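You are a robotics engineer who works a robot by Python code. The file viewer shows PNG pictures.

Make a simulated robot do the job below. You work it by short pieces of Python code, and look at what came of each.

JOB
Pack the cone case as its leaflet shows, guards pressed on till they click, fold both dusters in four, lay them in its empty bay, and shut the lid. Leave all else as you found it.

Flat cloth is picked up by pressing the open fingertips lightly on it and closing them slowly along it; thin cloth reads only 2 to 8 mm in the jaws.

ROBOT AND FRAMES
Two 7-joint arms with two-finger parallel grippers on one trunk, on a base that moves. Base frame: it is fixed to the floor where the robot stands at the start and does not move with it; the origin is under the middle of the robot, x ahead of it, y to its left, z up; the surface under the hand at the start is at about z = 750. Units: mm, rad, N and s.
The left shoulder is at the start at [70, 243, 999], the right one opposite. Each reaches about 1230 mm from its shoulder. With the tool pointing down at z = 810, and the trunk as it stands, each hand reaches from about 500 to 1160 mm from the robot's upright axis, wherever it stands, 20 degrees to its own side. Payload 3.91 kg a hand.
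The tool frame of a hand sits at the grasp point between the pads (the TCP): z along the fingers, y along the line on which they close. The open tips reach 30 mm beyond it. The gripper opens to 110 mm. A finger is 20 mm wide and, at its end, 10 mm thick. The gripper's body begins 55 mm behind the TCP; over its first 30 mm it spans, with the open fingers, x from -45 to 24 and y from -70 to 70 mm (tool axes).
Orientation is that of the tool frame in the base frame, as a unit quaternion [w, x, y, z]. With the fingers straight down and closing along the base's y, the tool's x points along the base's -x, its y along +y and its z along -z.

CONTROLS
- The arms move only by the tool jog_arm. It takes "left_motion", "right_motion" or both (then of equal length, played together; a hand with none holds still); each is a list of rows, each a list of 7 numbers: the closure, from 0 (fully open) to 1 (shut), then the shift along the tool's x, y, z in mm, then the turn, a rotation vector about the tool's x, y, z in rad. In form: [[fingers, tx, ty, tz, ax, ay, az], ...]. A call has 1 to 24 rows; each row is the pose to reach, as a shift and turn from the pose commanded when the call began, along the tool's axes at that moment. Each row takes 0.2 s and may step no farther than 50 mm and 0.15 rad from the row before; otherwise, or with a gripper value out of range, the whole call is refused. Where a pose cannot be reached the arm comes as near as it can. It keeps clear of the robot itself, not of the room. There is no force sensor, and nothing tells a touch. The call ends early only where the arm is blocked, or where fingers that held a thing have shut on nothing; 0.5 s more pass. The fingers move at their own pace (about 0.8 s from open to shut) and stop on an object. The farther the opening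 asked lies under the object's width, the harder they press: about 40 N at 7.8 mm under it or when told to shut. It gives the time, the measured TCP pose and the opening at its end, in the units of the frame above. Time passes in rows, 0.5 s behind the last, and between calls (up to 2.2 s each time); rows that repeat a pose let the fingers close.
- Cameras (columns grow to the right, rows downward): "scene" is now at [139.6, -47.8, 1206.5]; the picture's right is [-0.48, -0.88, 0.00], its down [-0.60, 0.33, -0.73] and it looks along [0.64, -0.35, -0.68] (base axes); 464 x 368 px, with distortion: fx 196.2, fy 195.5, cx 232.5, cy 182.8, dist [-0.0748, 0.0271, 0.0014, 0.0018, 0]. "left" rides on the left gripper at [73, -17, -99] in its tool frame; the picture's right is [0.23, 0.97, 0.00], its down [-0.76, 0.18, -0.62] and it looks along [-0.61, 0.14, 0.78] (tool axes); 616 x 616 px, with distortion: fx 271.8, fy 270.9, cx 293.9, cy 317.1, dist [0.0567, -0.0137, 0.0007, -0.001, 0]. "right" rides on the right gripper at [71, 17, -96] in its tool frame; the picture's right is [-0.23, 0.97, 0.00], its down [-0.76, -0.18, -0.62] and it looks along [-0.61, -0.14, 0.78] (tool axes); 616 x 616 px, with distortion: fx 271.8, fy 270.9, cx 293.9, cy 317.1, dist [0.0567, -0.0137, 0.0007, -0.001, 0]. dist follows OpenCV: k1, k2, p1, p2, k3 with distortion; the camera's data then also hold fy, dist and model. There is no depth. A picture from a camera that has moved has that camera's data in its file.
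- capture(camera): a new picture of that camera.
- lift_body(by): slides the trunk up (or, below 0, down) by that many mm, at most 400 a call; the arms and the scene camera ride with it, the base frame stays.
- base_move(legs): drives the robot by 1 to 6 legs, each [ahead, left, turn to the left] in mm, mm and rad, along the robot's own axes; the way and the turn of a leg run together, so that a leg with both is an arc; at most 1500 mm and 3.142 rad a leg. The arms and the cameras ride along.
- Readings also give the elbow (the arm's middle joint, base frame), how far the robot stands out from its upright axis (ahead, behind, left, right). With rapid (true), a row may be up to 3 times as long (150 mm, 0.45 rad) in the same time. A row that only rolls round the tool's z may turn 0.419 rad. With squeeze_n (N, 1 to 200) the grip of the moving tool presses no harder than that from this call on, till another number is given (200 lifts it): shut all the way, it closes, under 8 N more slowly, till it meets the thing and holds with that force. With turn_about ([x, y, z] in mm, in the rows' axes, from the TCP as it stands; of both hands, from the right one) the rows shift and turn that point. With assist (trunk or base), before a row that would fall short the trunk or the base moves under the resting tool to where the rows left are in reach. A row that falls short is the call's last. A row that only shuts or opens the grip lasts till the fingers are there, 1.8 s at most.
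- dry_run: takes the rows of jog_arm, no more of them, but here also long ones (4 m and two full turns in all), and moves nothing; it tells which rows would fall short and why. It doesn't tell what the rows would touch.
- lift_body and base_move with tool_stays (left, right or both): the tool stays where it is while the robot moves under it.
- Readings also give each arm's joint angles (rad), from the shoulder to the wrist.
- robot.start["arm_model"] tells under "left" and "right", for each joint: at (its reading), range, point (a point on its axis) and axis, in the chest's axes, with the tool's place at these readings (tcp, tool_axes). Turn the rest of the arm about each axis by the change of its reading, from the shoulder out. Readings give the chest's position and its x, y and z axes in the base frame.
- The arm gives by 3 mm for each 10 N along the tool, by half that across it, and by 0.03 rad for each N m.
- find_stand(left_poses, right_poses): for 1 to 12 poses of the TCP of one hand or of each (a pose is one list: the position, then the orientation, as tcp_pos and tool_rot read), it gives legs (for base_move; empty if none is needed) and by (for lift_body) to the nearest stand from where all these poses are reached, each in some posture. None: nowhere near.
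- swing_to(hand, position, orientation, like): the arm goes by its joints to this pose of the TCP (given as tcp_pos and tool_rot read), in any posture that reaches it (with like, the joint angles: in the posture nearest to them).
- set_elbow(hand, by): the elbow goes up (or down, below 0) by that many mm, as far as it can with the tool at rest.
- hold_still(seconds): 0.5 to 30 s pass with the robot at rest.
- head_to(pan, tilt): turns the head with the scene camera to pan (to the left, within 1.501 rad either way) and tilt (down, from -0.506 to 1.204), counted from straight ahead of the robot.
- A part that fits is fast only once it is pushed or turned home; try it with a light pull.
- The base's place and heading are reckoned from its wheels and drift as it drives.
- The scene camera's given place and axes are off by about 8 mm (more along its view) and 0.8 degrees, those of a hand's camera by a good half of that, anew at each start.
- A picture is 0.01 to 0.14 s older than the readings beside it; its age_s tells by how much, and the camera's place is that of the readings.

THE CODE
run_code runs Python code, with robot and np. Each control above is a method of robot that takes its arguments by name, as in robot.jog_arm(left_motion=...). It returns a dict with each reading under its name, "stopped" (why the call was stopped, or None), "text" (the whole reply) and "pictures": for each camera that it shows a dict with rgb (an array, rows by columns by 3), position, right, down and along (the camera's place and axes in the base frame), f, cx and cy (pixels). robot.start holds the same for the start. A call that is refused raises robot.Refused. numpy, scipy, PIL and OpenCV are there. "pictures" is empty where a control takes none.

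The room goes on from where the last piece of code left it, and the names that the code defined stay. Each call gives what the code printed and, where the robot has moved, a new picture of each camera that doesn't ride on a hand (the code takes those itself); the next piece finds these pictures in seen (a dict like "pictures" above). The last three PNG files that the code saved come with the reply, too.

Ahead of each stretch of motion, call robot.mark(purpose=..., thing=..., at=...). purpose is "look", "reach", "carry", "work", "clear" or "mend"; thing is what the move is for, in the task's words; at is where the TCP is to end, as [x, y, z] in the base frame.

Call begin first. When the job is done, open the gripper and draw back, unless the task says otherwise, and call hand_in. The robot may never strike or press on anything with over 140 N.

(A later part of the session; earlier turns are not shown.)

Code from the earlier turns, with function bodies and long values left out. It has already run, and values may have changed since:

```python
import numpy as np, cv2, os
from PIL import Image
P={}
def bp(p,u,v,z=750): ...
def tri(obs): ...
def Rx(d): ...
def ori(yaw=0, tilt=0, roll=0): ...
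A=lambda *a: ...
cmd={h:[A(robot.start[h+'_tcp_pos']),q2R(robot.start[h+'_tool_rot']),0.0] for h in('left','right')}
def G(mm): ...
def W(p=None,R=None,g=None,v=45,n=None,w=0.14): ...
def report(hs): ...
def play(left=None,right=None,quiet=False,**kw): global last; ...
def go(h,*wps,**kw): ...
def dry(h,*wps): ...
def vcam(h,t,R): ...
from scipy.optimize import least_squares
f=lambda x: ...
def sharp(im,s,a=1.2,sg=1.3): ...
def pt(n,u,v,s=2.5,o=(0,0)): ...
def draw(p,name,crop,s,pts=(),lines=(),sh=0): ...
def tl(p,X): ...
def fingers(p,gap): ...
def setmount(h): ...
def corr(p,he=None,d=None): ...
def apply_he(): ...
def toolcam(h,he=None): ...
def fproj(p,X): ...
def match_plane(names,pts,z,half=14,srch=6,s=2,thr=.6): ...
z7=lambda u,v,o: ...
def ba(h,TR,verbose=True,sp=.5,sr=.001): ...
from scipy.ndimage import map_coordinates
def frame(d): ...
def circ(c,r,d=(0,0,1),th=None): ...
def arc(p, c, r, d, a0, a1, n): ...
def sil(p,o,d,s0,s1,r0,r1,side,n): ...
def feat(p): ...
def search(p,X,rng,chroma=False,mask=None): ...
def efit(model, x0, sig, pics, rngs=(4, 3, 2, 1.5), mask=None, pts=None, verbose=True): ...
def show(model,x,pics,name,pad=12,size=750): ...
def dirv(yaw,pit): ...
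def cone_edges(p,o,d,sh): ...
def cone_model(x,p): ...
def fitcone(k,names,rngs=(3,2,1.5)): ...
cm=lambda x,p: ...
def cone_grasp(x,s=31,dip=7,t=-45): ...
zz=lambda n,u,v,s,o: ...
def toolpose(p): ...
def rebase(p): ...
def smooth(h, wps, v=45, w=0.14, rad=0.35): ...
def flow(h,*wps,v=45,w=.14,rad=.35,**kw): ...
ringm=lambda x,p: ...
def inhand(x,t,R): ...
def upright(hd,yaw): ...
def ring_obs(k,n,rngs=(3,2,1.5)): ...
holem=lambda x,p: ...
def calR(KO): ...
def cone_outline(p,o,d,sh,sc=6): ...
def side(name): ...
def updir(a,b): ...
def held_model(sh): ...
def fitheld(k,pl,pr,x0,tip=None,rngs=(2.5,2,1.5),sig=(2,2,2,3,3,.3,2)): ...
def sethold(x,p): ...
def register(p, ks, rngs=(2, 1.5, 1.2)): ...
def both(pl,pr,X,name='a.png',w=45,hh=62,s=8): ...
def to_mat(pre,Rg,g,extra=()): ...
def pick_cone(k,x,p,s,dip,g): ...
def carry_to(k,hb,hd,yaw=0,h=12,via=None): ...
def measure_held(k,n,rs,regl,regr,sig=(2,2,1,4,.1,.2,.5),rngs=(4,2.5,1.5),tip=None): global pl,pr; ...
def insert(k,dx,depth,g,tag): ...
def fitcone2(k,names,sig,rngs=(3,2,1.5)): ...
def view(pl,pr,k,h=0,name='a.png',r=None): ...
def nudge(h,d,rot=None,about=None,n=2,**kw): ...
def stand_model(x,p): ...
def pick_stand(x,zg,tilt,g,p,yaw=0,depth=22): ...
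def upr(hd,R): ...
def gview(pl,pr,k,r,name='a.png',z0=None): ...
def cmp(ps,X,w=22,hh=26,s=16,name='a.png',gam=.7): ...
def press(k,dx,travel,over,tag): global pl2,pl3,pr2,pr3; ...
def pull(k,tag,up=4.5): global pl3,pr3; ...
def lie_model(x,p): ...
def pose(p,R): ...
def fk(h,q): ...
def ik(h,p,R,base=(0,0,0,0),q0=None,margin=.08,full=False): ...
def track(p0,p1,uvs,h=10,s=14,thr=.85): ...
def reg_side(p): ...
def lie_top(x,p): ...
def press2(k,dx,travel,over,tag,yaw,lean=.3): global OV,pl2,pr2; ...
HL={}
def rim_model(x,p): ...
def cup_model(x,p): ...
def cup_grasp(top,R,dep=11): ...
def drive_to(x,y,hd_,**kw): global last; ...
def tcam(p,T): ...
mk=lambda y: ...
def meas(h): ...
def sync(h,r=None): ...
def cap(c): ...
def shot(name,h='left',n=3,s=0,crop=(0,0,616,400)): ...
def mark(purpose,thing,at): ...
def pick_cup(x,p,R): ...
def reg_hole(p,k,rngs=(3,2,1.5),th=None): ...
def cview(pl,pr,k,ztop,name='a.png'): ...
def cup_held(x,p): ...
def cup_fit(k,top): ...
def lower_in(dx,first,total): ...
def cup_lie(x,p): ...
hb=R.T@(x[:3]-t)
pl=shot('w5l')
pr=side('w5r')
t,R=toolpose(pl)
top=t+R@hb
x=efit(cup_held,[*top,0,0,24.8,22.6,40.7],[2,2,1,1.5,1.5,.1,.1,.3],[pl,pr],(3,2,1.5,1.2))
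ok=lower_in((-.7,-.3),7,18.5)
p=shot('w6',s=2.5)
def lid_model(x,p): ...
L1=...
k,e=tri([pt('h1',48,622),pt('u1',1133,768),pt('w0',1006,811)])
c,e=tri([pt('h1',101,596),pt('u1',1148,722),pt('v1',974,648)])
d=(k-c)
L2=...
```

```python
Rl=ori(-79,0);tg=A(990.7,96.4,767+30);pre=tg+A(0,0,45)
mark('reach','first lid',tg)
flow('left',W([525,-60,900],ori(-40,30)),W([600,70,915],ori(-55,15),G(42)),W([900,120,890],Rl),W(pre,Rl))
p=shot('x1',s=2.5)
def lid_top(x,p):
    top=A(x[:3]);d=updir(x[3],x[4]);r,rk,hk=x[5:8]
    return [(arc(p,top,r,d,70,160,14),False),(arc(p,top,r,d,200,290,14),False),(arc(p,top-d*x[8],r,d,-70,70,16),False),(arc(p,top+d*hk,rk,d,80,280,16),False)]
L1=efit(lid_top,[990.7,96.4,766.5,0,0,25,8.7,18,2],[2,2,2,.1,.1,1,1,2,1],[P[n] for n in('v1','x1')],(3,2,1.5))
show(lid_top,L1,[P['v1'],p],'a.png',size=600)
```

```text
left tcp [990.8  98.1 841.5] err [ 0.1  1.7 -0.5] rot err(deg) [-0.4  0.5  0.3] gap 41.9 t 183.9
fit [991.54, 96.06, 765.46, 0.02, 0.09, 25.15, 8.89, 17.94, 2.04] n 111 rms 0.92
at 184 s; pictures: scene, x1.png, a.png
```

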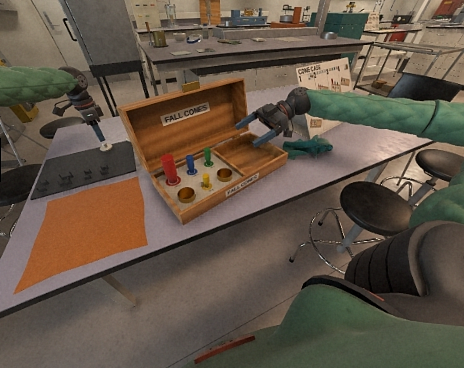

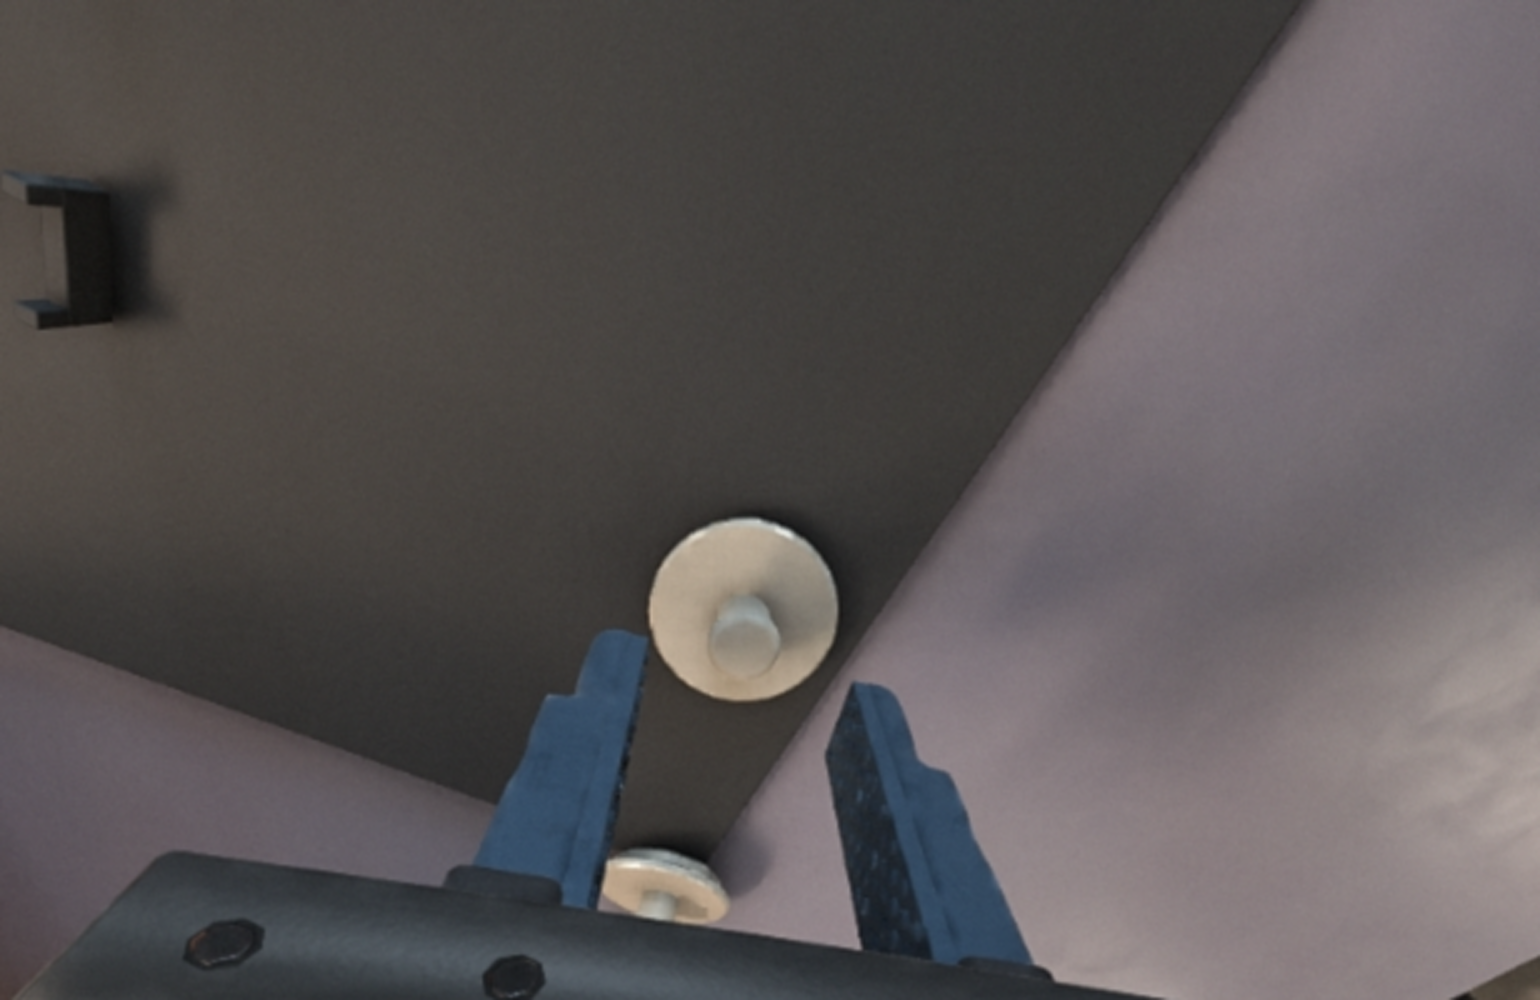

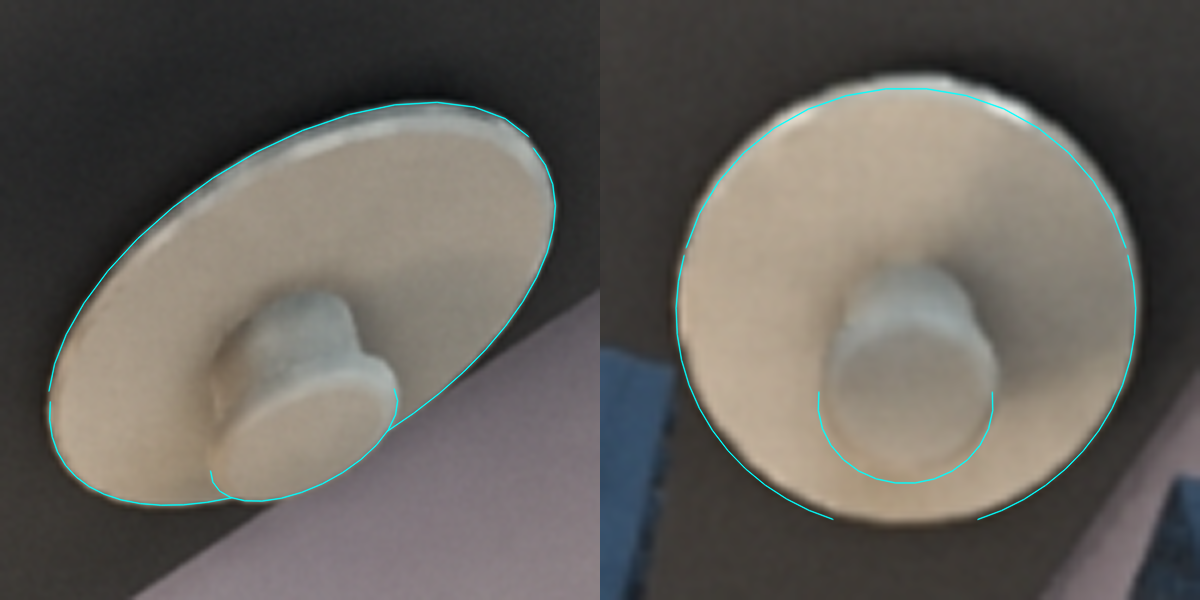

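```python
L1=efit(lid_top,[991.5,97.5,766,0,0,25.15,8.8,18,2.2],[2,2,1,.1,.1,.1,.3,.5,.3],[P['x1']],(3,2,1.5))
rebase(P['x1']);tg=L1[:3]+A(0,0,31)
go('left',W(tg+A(0,0,10),Rl,G(34),n=2),W(tg,n=2),W(g=1.0,n=1),W(n=1))
t,R=meas('left');hb=R.T@(L1[:3]-t);hb[1]=0;print(hb)
pa=shot('x2')
CUP={'R':A(*HL['R'][:2],800.3),'L':A(*HL['L'][:2],800.3)}
ti=CUP['R']+A(-.7,-.7,2.5+6+8)-Rl@hb;print(ti)
mark('carry','first lid',ti);c=cmd['left'][0]
flow('left',W(c+A(-5,0,70)),W([680,115,900]),W([535,0,900]),W([535,-170,900]),W(ti+A(0,0,35)),W(ti),v=40)
pl=shot('x3l');pr=side('x3r');reg_side(pr)
Image.fromarray(np.hstack([draw(pa,None,(220,190,380,350),3),draw(pl,None,(220,160,380,320),3),draw(pr,None,(300,70,420,190),4)])).save('a.png')
```

```text
fit [991.31, 97.29, 765.71, -0.0, -0.01, 25.12, 8.98, 17.98, 2.05] n 66 rms 0.47
left tcp [991.1  96.1 798.4] err [-0.2 -1.1  1.7] rot err(deg) [ 0.1 -0.4  0.1] gap 15.8 t 185.9
[ 1.1  0.  32.7]
[ 559.8 -251.3  849.5]
left tcp [ 559.4 -252.6  845.2] err [-0.5 -1.2 -4.3] rot err(deg) [ 0.4 -0.3  0.1] gap 15.8 t 190.8
side shift [[-0.67, 0.0], [-1.67, 1.0], [0.33, 0.17], [0.0, 0.0], [-0.33, 0.17], [-0.67, 0.17]]
at 191 s; pictures: scene, a.png
```

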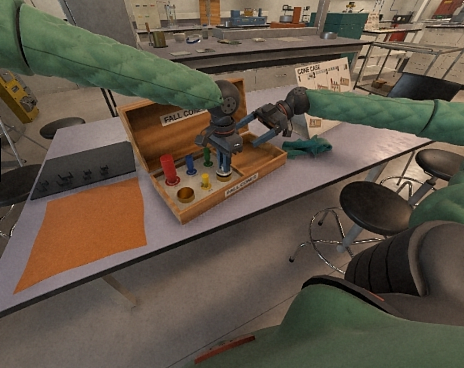

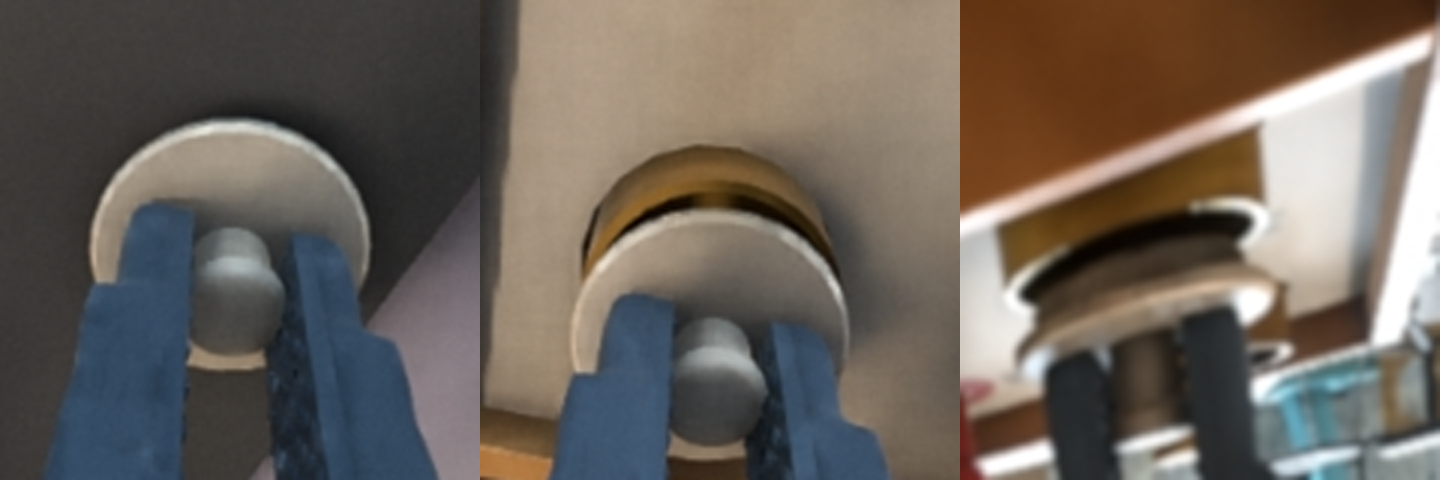

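```python
def rim_seen(x,p):
    c=A(x[:3]);d=A(0,0,1.)
    if p['hand']=='left': return [(arc(p,c,22.65,d,-45,45,20),False),(arc(p,A(c[0],c[1],784.5),25.3,d,-50,50,16),False)]
    return [(sil(p,A(c[0],c[1],784.5),d,6,13,24.8,24.8,sd,12),False) for sd in(1,-1)]
def lid_held(x,p):
    top=A(x[:3]);d=updir(x[3],x[4])
    if p['hand']=='left': return [(arc(p,top-d*2.1,25.1,d,-75,75,30),False),(arc(p,top+d*18,8.95,d,130,230,10),False)]
    return [(arc(p,top,25.1,d,105,255,20),False)]
def lid_fit(k,top):
    cx=efit(rim_seen,CUP[k],[2,2,.2],[pl],(4,2,1.5));cr=efit(rim_seen,CUP[k],[2,.01,.01],[pr],(3,2,1.5))
    lx=efit(lid_held,[*top,0,0],[2,2,.7,.5,.5],[pl],(3,2,1.5))
    ims=[]
    for p,w in((pr,45),(pl,62)):
        c=fproj(p,lx[:3]-A(0,0,6))[0].astype(int)
        L=[X for X,_ in rim_seen(cx if p is pl else cr,p)]+([X for X,_ in lid_held(lx,p)] if p is pl else [sil(p,A(*cr[:2],784.5),A(0,0,1.),16,32,r,r,sd,12) for sd in(1,-1) for r in(25.1,)])
        ims.append(cv2.resize(draw(p,None,(c[0]-w,c[1]-w,c[0]+w,c[1]+w),780/(2*w),lines=L,sh=.7),(780,780)))
    Image.fromarray(np.hstack(ims)).save('a.png');print('move',cx[:2]-lx[:2],'disc top z',lx[2]);return cx,lx
t,R=toolpose(pl);cx,lx=lid_fit('R',t+R@hb)
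```

```text
fit [560.44, -249.15, 800.26] n 25 rms 0.96
fit [559.95, -249.62, 800.3] n 27 rms 0.40
fit [559.36, -251.36, 811.29, -0.07, 0.14] n 45 rms 0.56
move [1.1 2.2] disc top z 811.2897792096319
at 191 s; pictures: a.png
```

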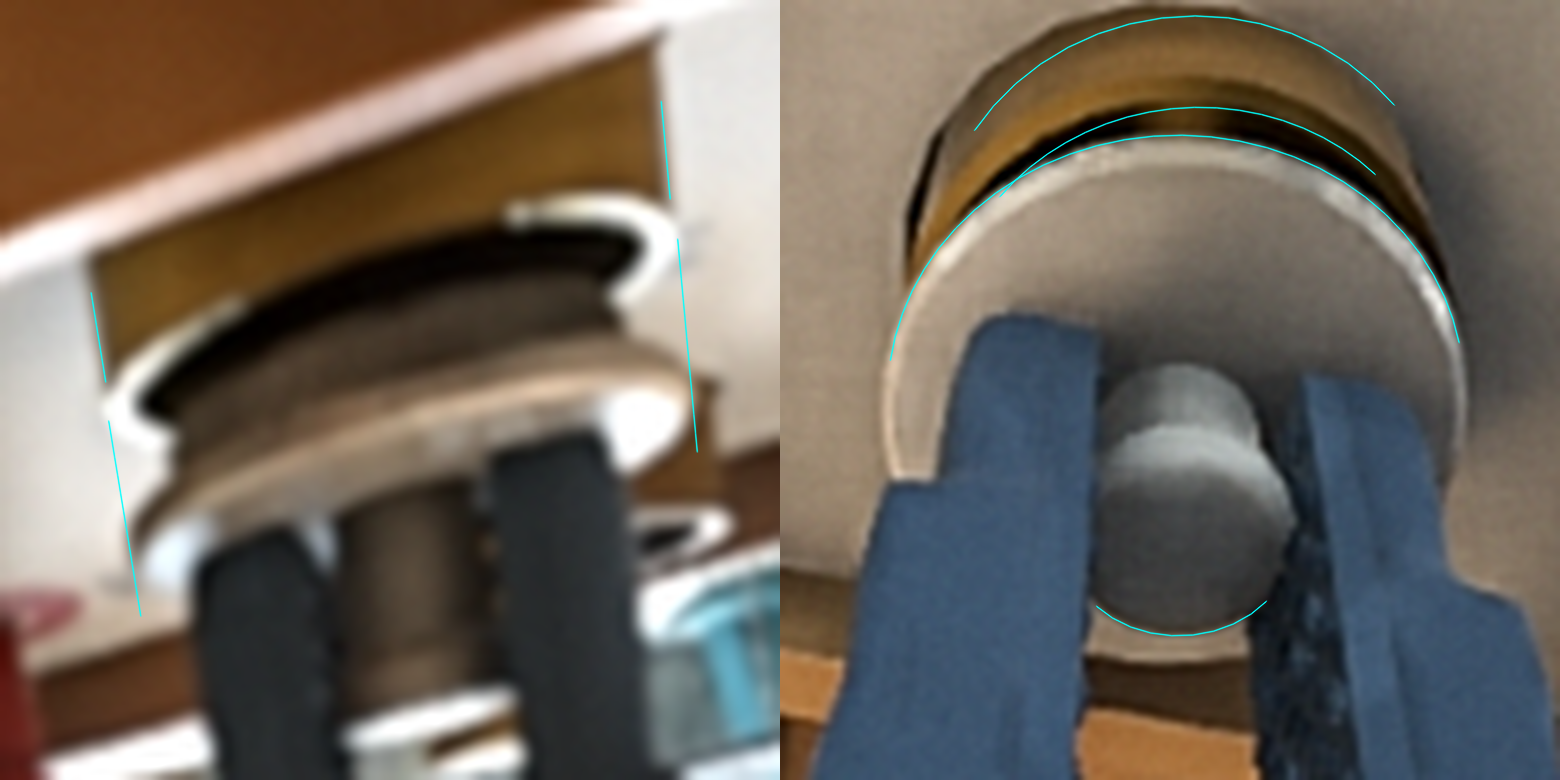

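```python
def rim_seen(x,p):
    c=A(x[:3]);d=A(0,0,1.)
    if p['hand']=='left': return [(arc(p,c,22.65,d,-58,58,30),False)]
    return [(sil(p,A(c[0],c[1],784.5),d,6,13,24.8,24.8,sd,12),False) for sd in(1,-1)]
CUP['R'][:2]=559.2,-249.6
cx,lx=lid_fit('R',lx[:3])
c=fproj(pr,lx[:3]-A(0,0,6))[0].astype(int)
print('side px of disc top',(fproj(pr,lx[:3])[0]-c+45.5)*780/90,'of rim',(fproj(pr,cx[:3])[0]-c+45.5)*780/90)
```

```text
fit [559.07, -252.18, 800.34] n 26 rms 0.96
fit [559.95, -249.6, 800.3] n 27 rms 0.41
fit [559.39, -251.41, 811.12, -0.01, -0.02] n 45 rms 0.48
move [-0.3 -0.8] disc top z 811.1173647635653
side px of disc top [408.9 478.5] of rim [395.2 336.4]
at 191 s; pictures: a.png
```

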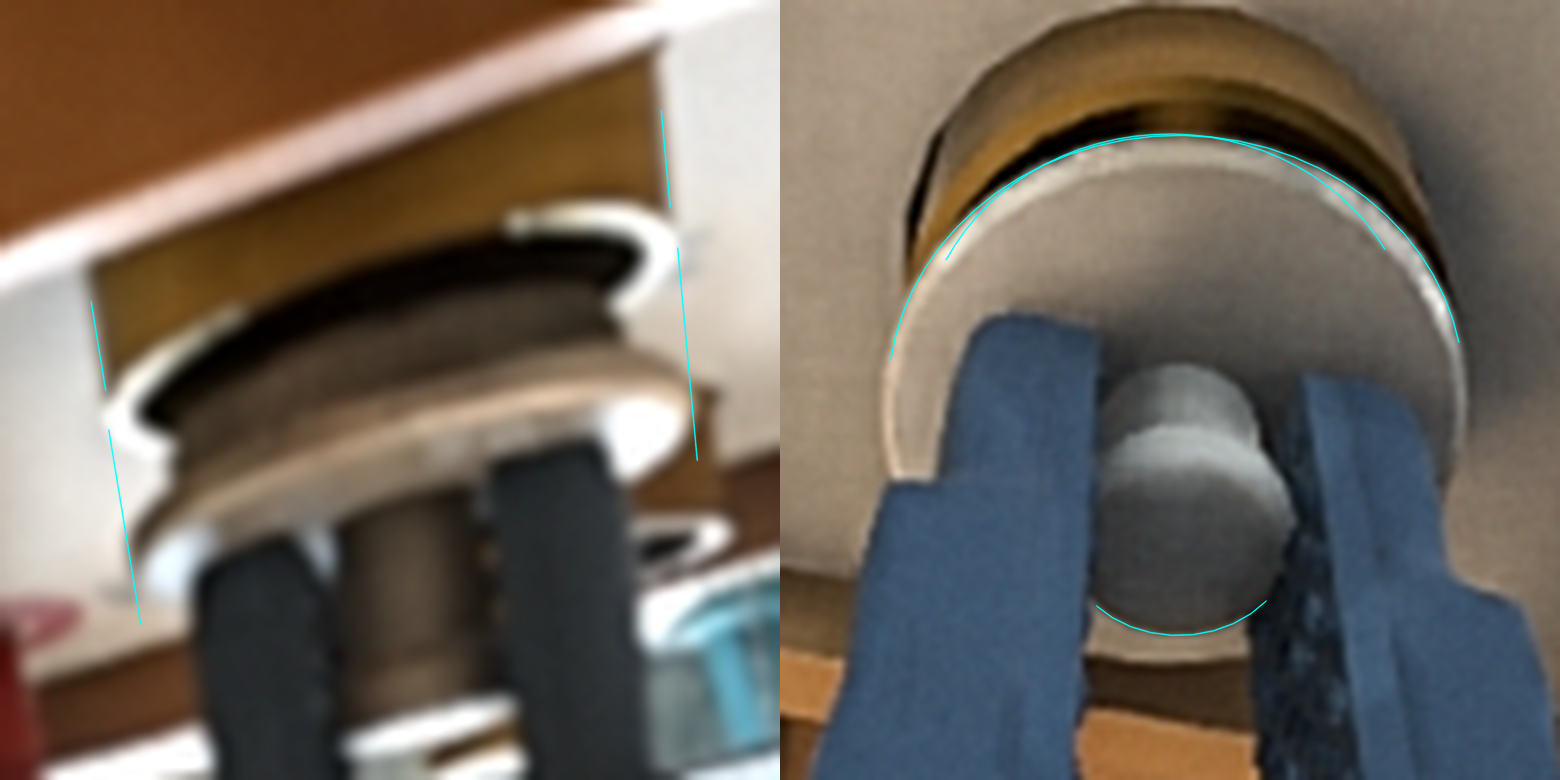

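```python
c=fproj(pl,lx[:3]-A(0,0,6))[0].astype(int)
Q=np.array([bp(pl,*zz('',u-780,v,780/124,c-62)[1:],800.3) for u,v in[(985,195),(1040,146),(1110,114),(1190,103),(1280,118),(1350,155),(1405,212)]])
y=least_squares(lambda y:np.linalg.norm(Q[:,:2]-y,axis=1)-22.65,[559,-250]);print(y.x,y.fun,'move',y.x-lx[:2])
```

```text
[ 559.6 -249.1] [ 0.1  0.1 -0.  -0.1 -0.1  0.   0.2] move [0.2 2.4]
at 191 s; pictures: none, as the robot has not moved
```

```python
c=cmd['left'][0].copy();z0=meas('left')[0][2]
mark('work','first lid',c+A(0,2.2,-9))
go('left',W(c+A(.1,2.2,-.5),n=1),W(c+A(.1,2.2,-13),n=4));print('went',z0-meas('left')[0][2])
pl=shot('x4l');pr=side('x4r');reg_side(pr)
Image.fromarray(np.hstack([draw(pl,None,(230,180,370,320),5.5,sh=.6),cv2.resize(draw(pr,None,(310,80,410,180),7.7,sh=.7),(770,770))])).save('a.png')
```

```text
left tcp [ 559.7 -250.5  835.3] err [-0.2 -1.3 -1.2] rot err(deg) [ 0.2 -0.6  0.3] gap 15.8 t 192.0
went 9.900000000000091
side shift [[-0.83, -0.5], [-2.0, 0.5], [0.0, -0.17], [-0.17, -0.33], [-0.5, -0.5], [-0.67, -0.5]]
at 192 s; pictures: scene, a.png
```

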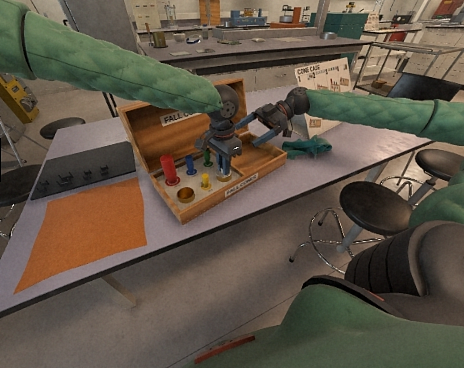

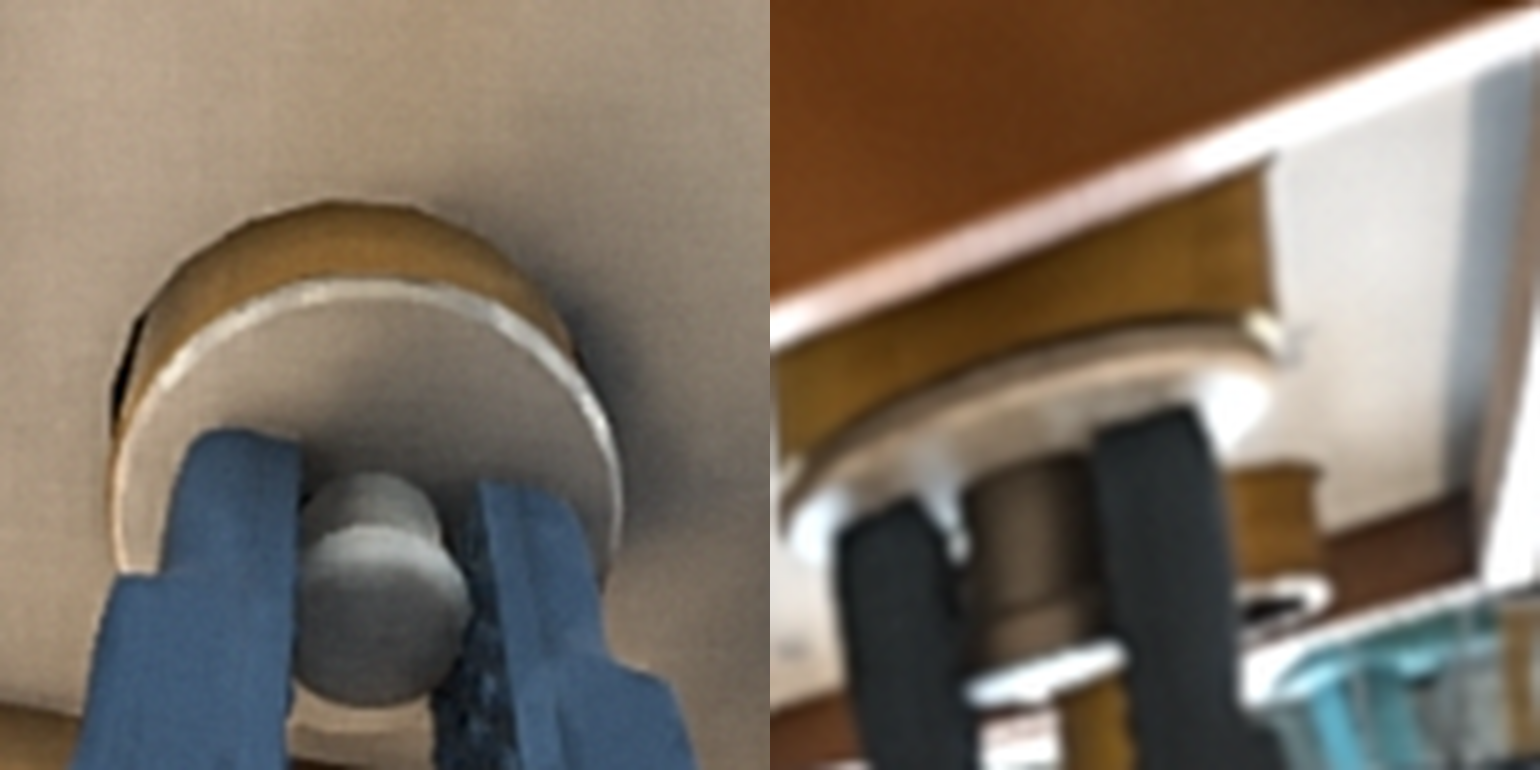

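```python
c=cmd['left'][0].copy();z0=meas('left')[0][2]
go('left',W(c+A(0,0,-5.5),n=3));print('went',z0-meas('left')[0][2])
pl2=shot('x5l');pr2=side('x5r');reg_side(pr2)
cmp([pr,pr2],CUP['R'],w=45,hh=35,s=9)
```

```text
left tcp [ 559.9 -250.7  835.2] err [-0.  -1.5  4.2] rot err(deg) [ 0.4 -0.4  0.3] gap 15.8 t 192.7
went 0.09999999999990905
side shift [[-1.17, -0.17], [-2.17, 0.67], [-0.17, 0.0], [-0.33, -0.17], [-0.83, -0.33], [-1.0, -0.33]]
at 193 s; pictures: scene, a.png
```

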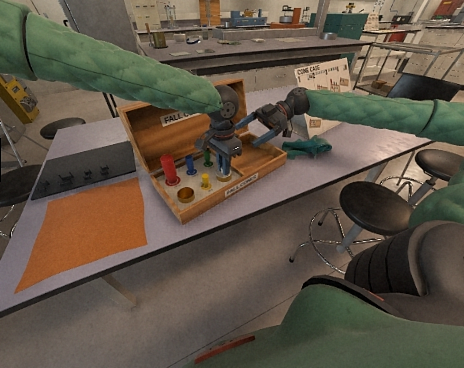

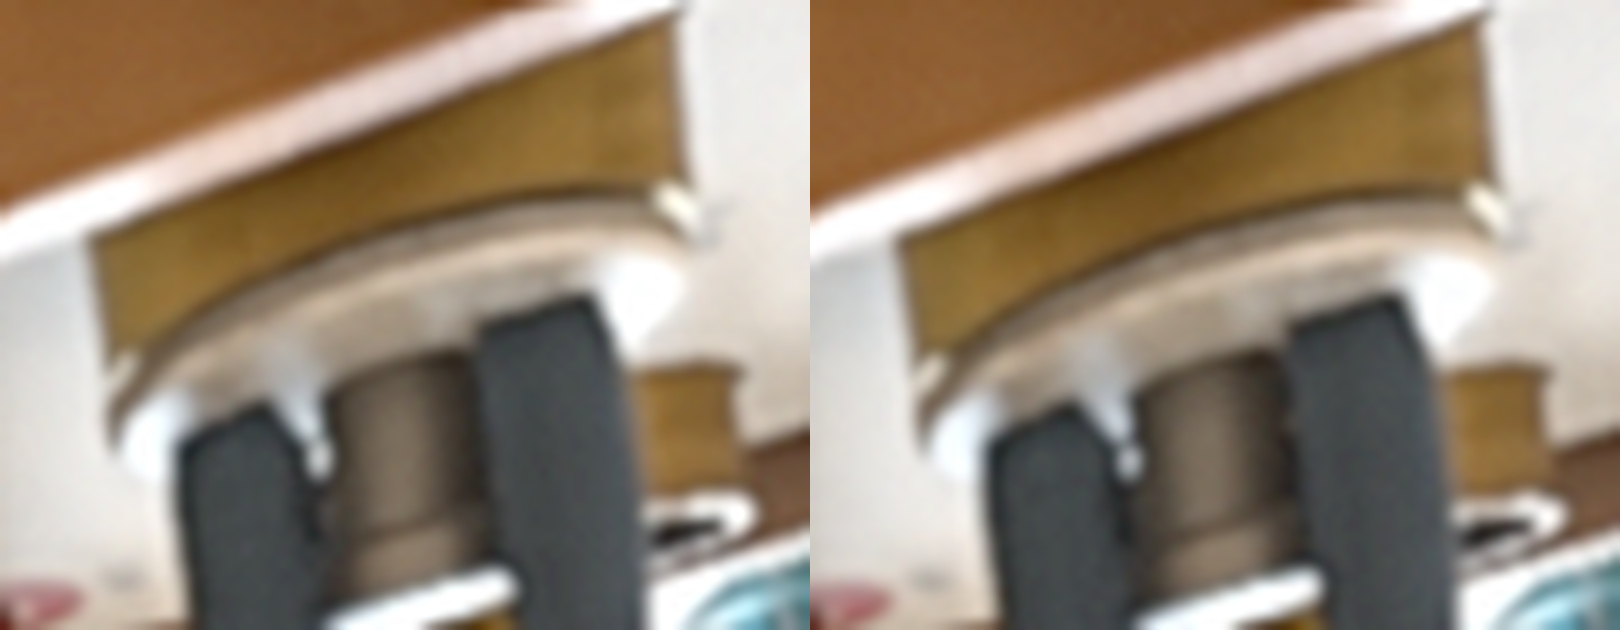

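```python
c=cmd['left'][0].copy();z0=meas('left')[0][2]
go('left',W(c+A(0,0,8.5+3),n=3));print('went',z0-meas('left')[0][2])
pl3=shot('x6l');pr3=side('x6r');reg_side(pr3)
cmp([pr2,pr3],CUP['R'],w=45,hh=35,s=9)
```

```text
left tcp [ 559.5 -250.7  838. ] err [-0.4 -1.5 -4.5] rot err(deg) [ 0.4 -0.2  0.1] gap 15.8 t 193.8
went -2.7999999999999545
side shift [[-0.17, 0.0], [-1.33, 0.83], [0.0, -0.17], [0.0, -0.33], [0.0, -0.5], [0.17, -0.5]]
at 194 s; pictures: scene, a.png
```

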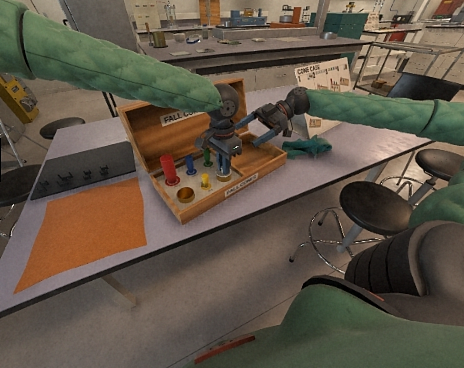

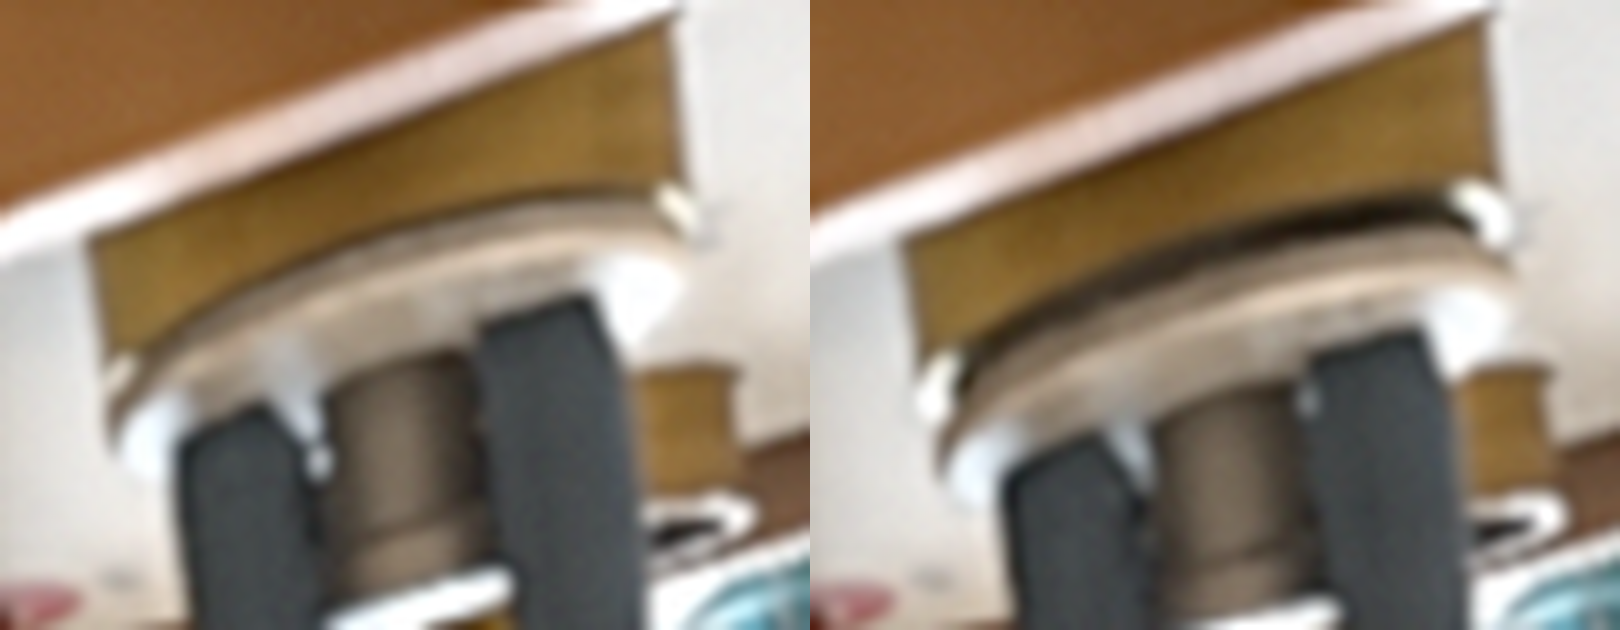

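```python
import matplotlib;matplotlib.use('Agg');import matplotlib.pyplot as plt
fig,ax=plt.subplots(1,3,figsize=(15,6));zs=np.arange(792,812,.2)
for a,ang in zip(ax,(-35,0,35)):
    for q,lab in((P['x4r'],'10N'),(pr2,'28N'),(pr3,'lift2.8'),(P['x3r'],'lift10'),(P['w5r'],'no lid')):
        pr_=[]
        for z in zs:
            uv=fproj(q,arc(q,A(560,-249.6,z),24.8,A(0,0,1.),ang-8,ang+8,9));pr_.append(map_coordinates(((q['rgb']/255.)**2.2).mean(2),[uv[:,1],uv[:,0]],order=3).mean())
        a.plot(zs,pr_,label=lab)
    a.set_ylim(0,.5);a.legend();a.grid()
plt.savefig('a.png',dpi=90)
```

```text
Traceback (most recent call last):
  File "code95", line 2, in <module>
    import matplotlib;matplotlib.use('Agg');import matplotlib.pyplot as plt
    ^^^^^^^^^^^^^^^^^
ModuleNotFoundError: No module named 'matplotlib'
at 194 s; pictures: none, as the robot has not moved
```

```python
zs=np.arange(792,812,.1);ims=[]
for ang in(-35,0,35):
    im=np.full((600,520,3),255,'u1')
    for z in range(792,812): cv2.line(im,(int((z-792)*26),0),(int((z-792)*26),600),(225,225,225));z%2 or cv2.putText(im,str(z),(int((z-792)*26),595),0,.35,(0,0,0))
    for q,col in((P['x4r'],(255,150,0)),(pr2,(255,0,0)),(pr3,(0,160,0)),(P['x3r'],(0,0,255)),(P['w5r'],(0,0,0))):
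        L=((q['rgb']/255.)**2.2).mean(2);v=[]
        for z in zs:
            uv=fproj(q,arc(q,A(560,-249.6,z),24.8,A(0,0,1.),ang-8,ang+8,9));v.append(map_coordinates(L,[uv[:,1],uv[:,0]],order=1).mean())
        cv2.polylines(im,[np.c_[(zs-792)*26,580-np.array(v)*1800].astype('i4')],False,col,1,cv2.LINE_AA)
    ims.append(im)
Image.fromarray(np.hstack(ims)).save('a.png')
```

```text
at 194 s; pictures: a.png
```

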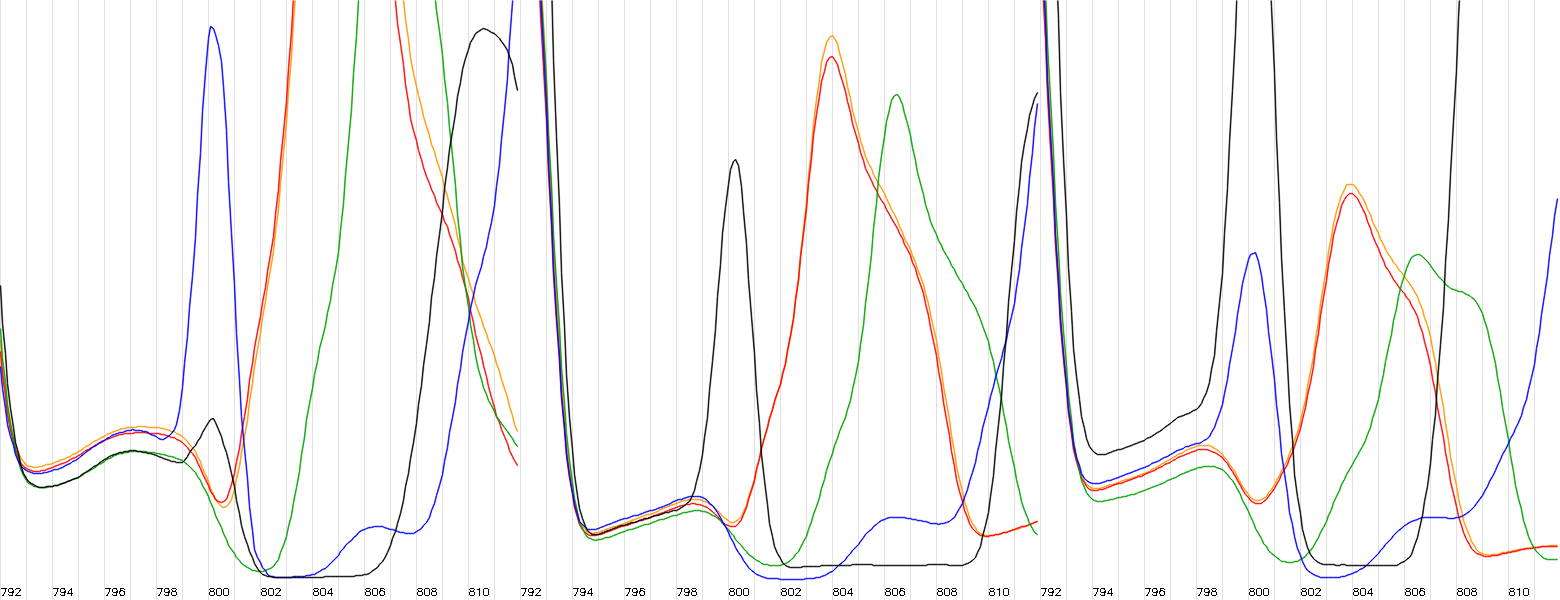

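```python
c=cmd['left'][0].copy();z0=meas('left')[0][2]
go('left',W(c+A(0,0,-2.8-14.5),n=5));print('went',z0-meas('left')[0][2])
pl4=shot('x7l');pr4=side('x7r');reg_side(pr4)
cmp([pr2,pr4],CUP['R'],w=45,hh=35,s=9)
```

```text
left tcp [ 559.7 -250.8  835. ] err [-0.2 -1.6  9.8] rot err(deg) [ 0.3 -0.4  0.3] gap 15.8 t 195.1
went 3.0
side shift [[-1.33, -0.33], [-2.5, 0.5], [-0.33, 0.0], [-0.67, -0.17], [-1.17, -0.33], [-1.5, -0.33]]
at 195 s; pictures: scene, a.png
```

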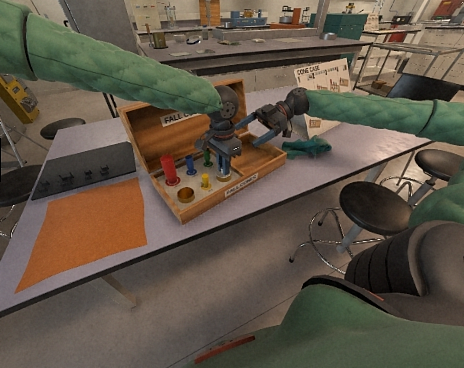

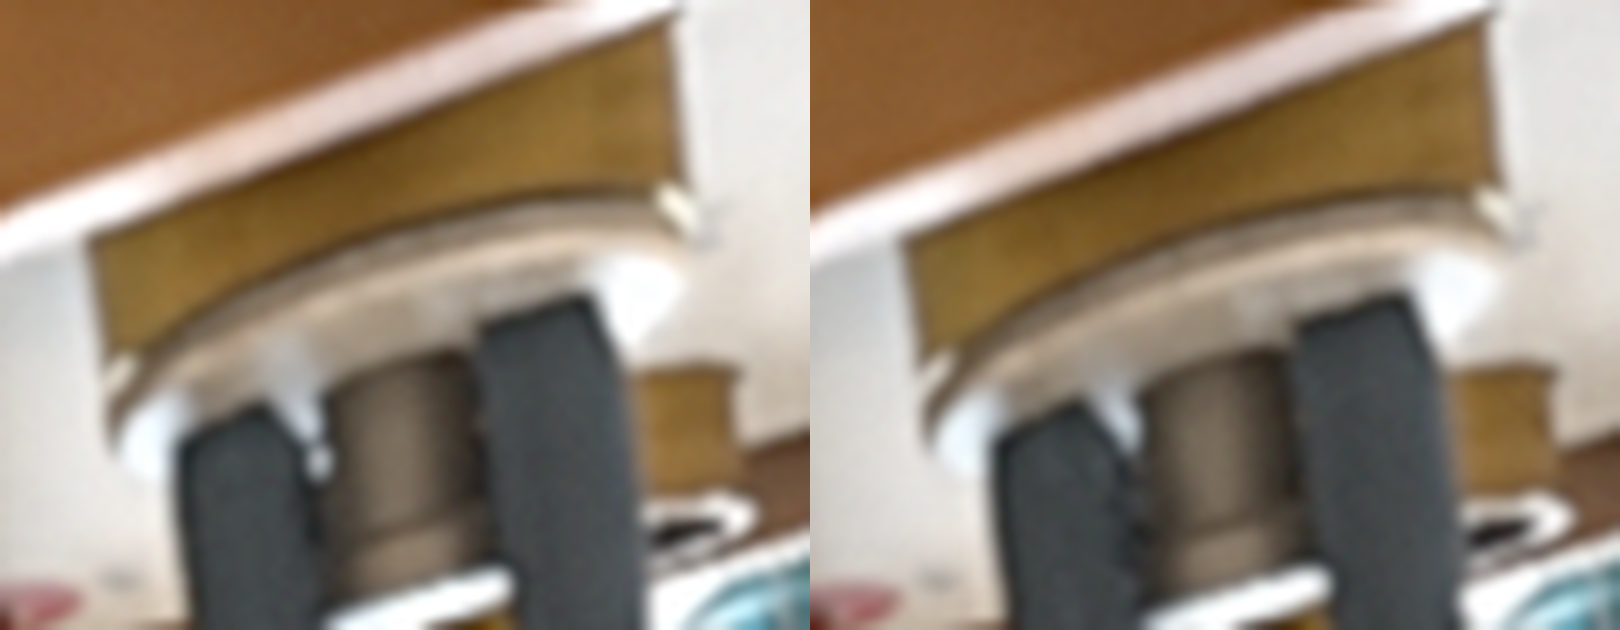

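```python
c=cmd['left'][0].copy();mark('clear','first lid',c+A(0,0,60))
go('left',W(c+A(0,0,14),n=2),W(g=G(38),n=2),W(c+A(0,0,62),n=2))
Rl2=ori(-79,-11);tg=A(1013,-13,763)-Rl2[:,2]*31;pre=tg-Rl2[:,2]*45
mark('reach','second lid',tg)
flow('left',W([540,-170,905]),W([535,0,905],g=G(42)),W([680,120,900]),W([930,100,880],Rl),W(pre,Rl2))
p=shot('z1',s=2.5)
```

```text
left tcp [ 559.2 -250.8  883. ] err [-0.7 -1.6 -4.2] rot err(deg) [ 0.2 -0.1 -0. ] gap 37.6 t 197.1
left tcp [1016.1  -27.3  836.7] err [ 0.3 -0.1 -0.9] rot err(deg) [ 0.3  0.1 -0.1] gap 40.6 t 201.6
at 202 s; pictures: scene, z1.png
```

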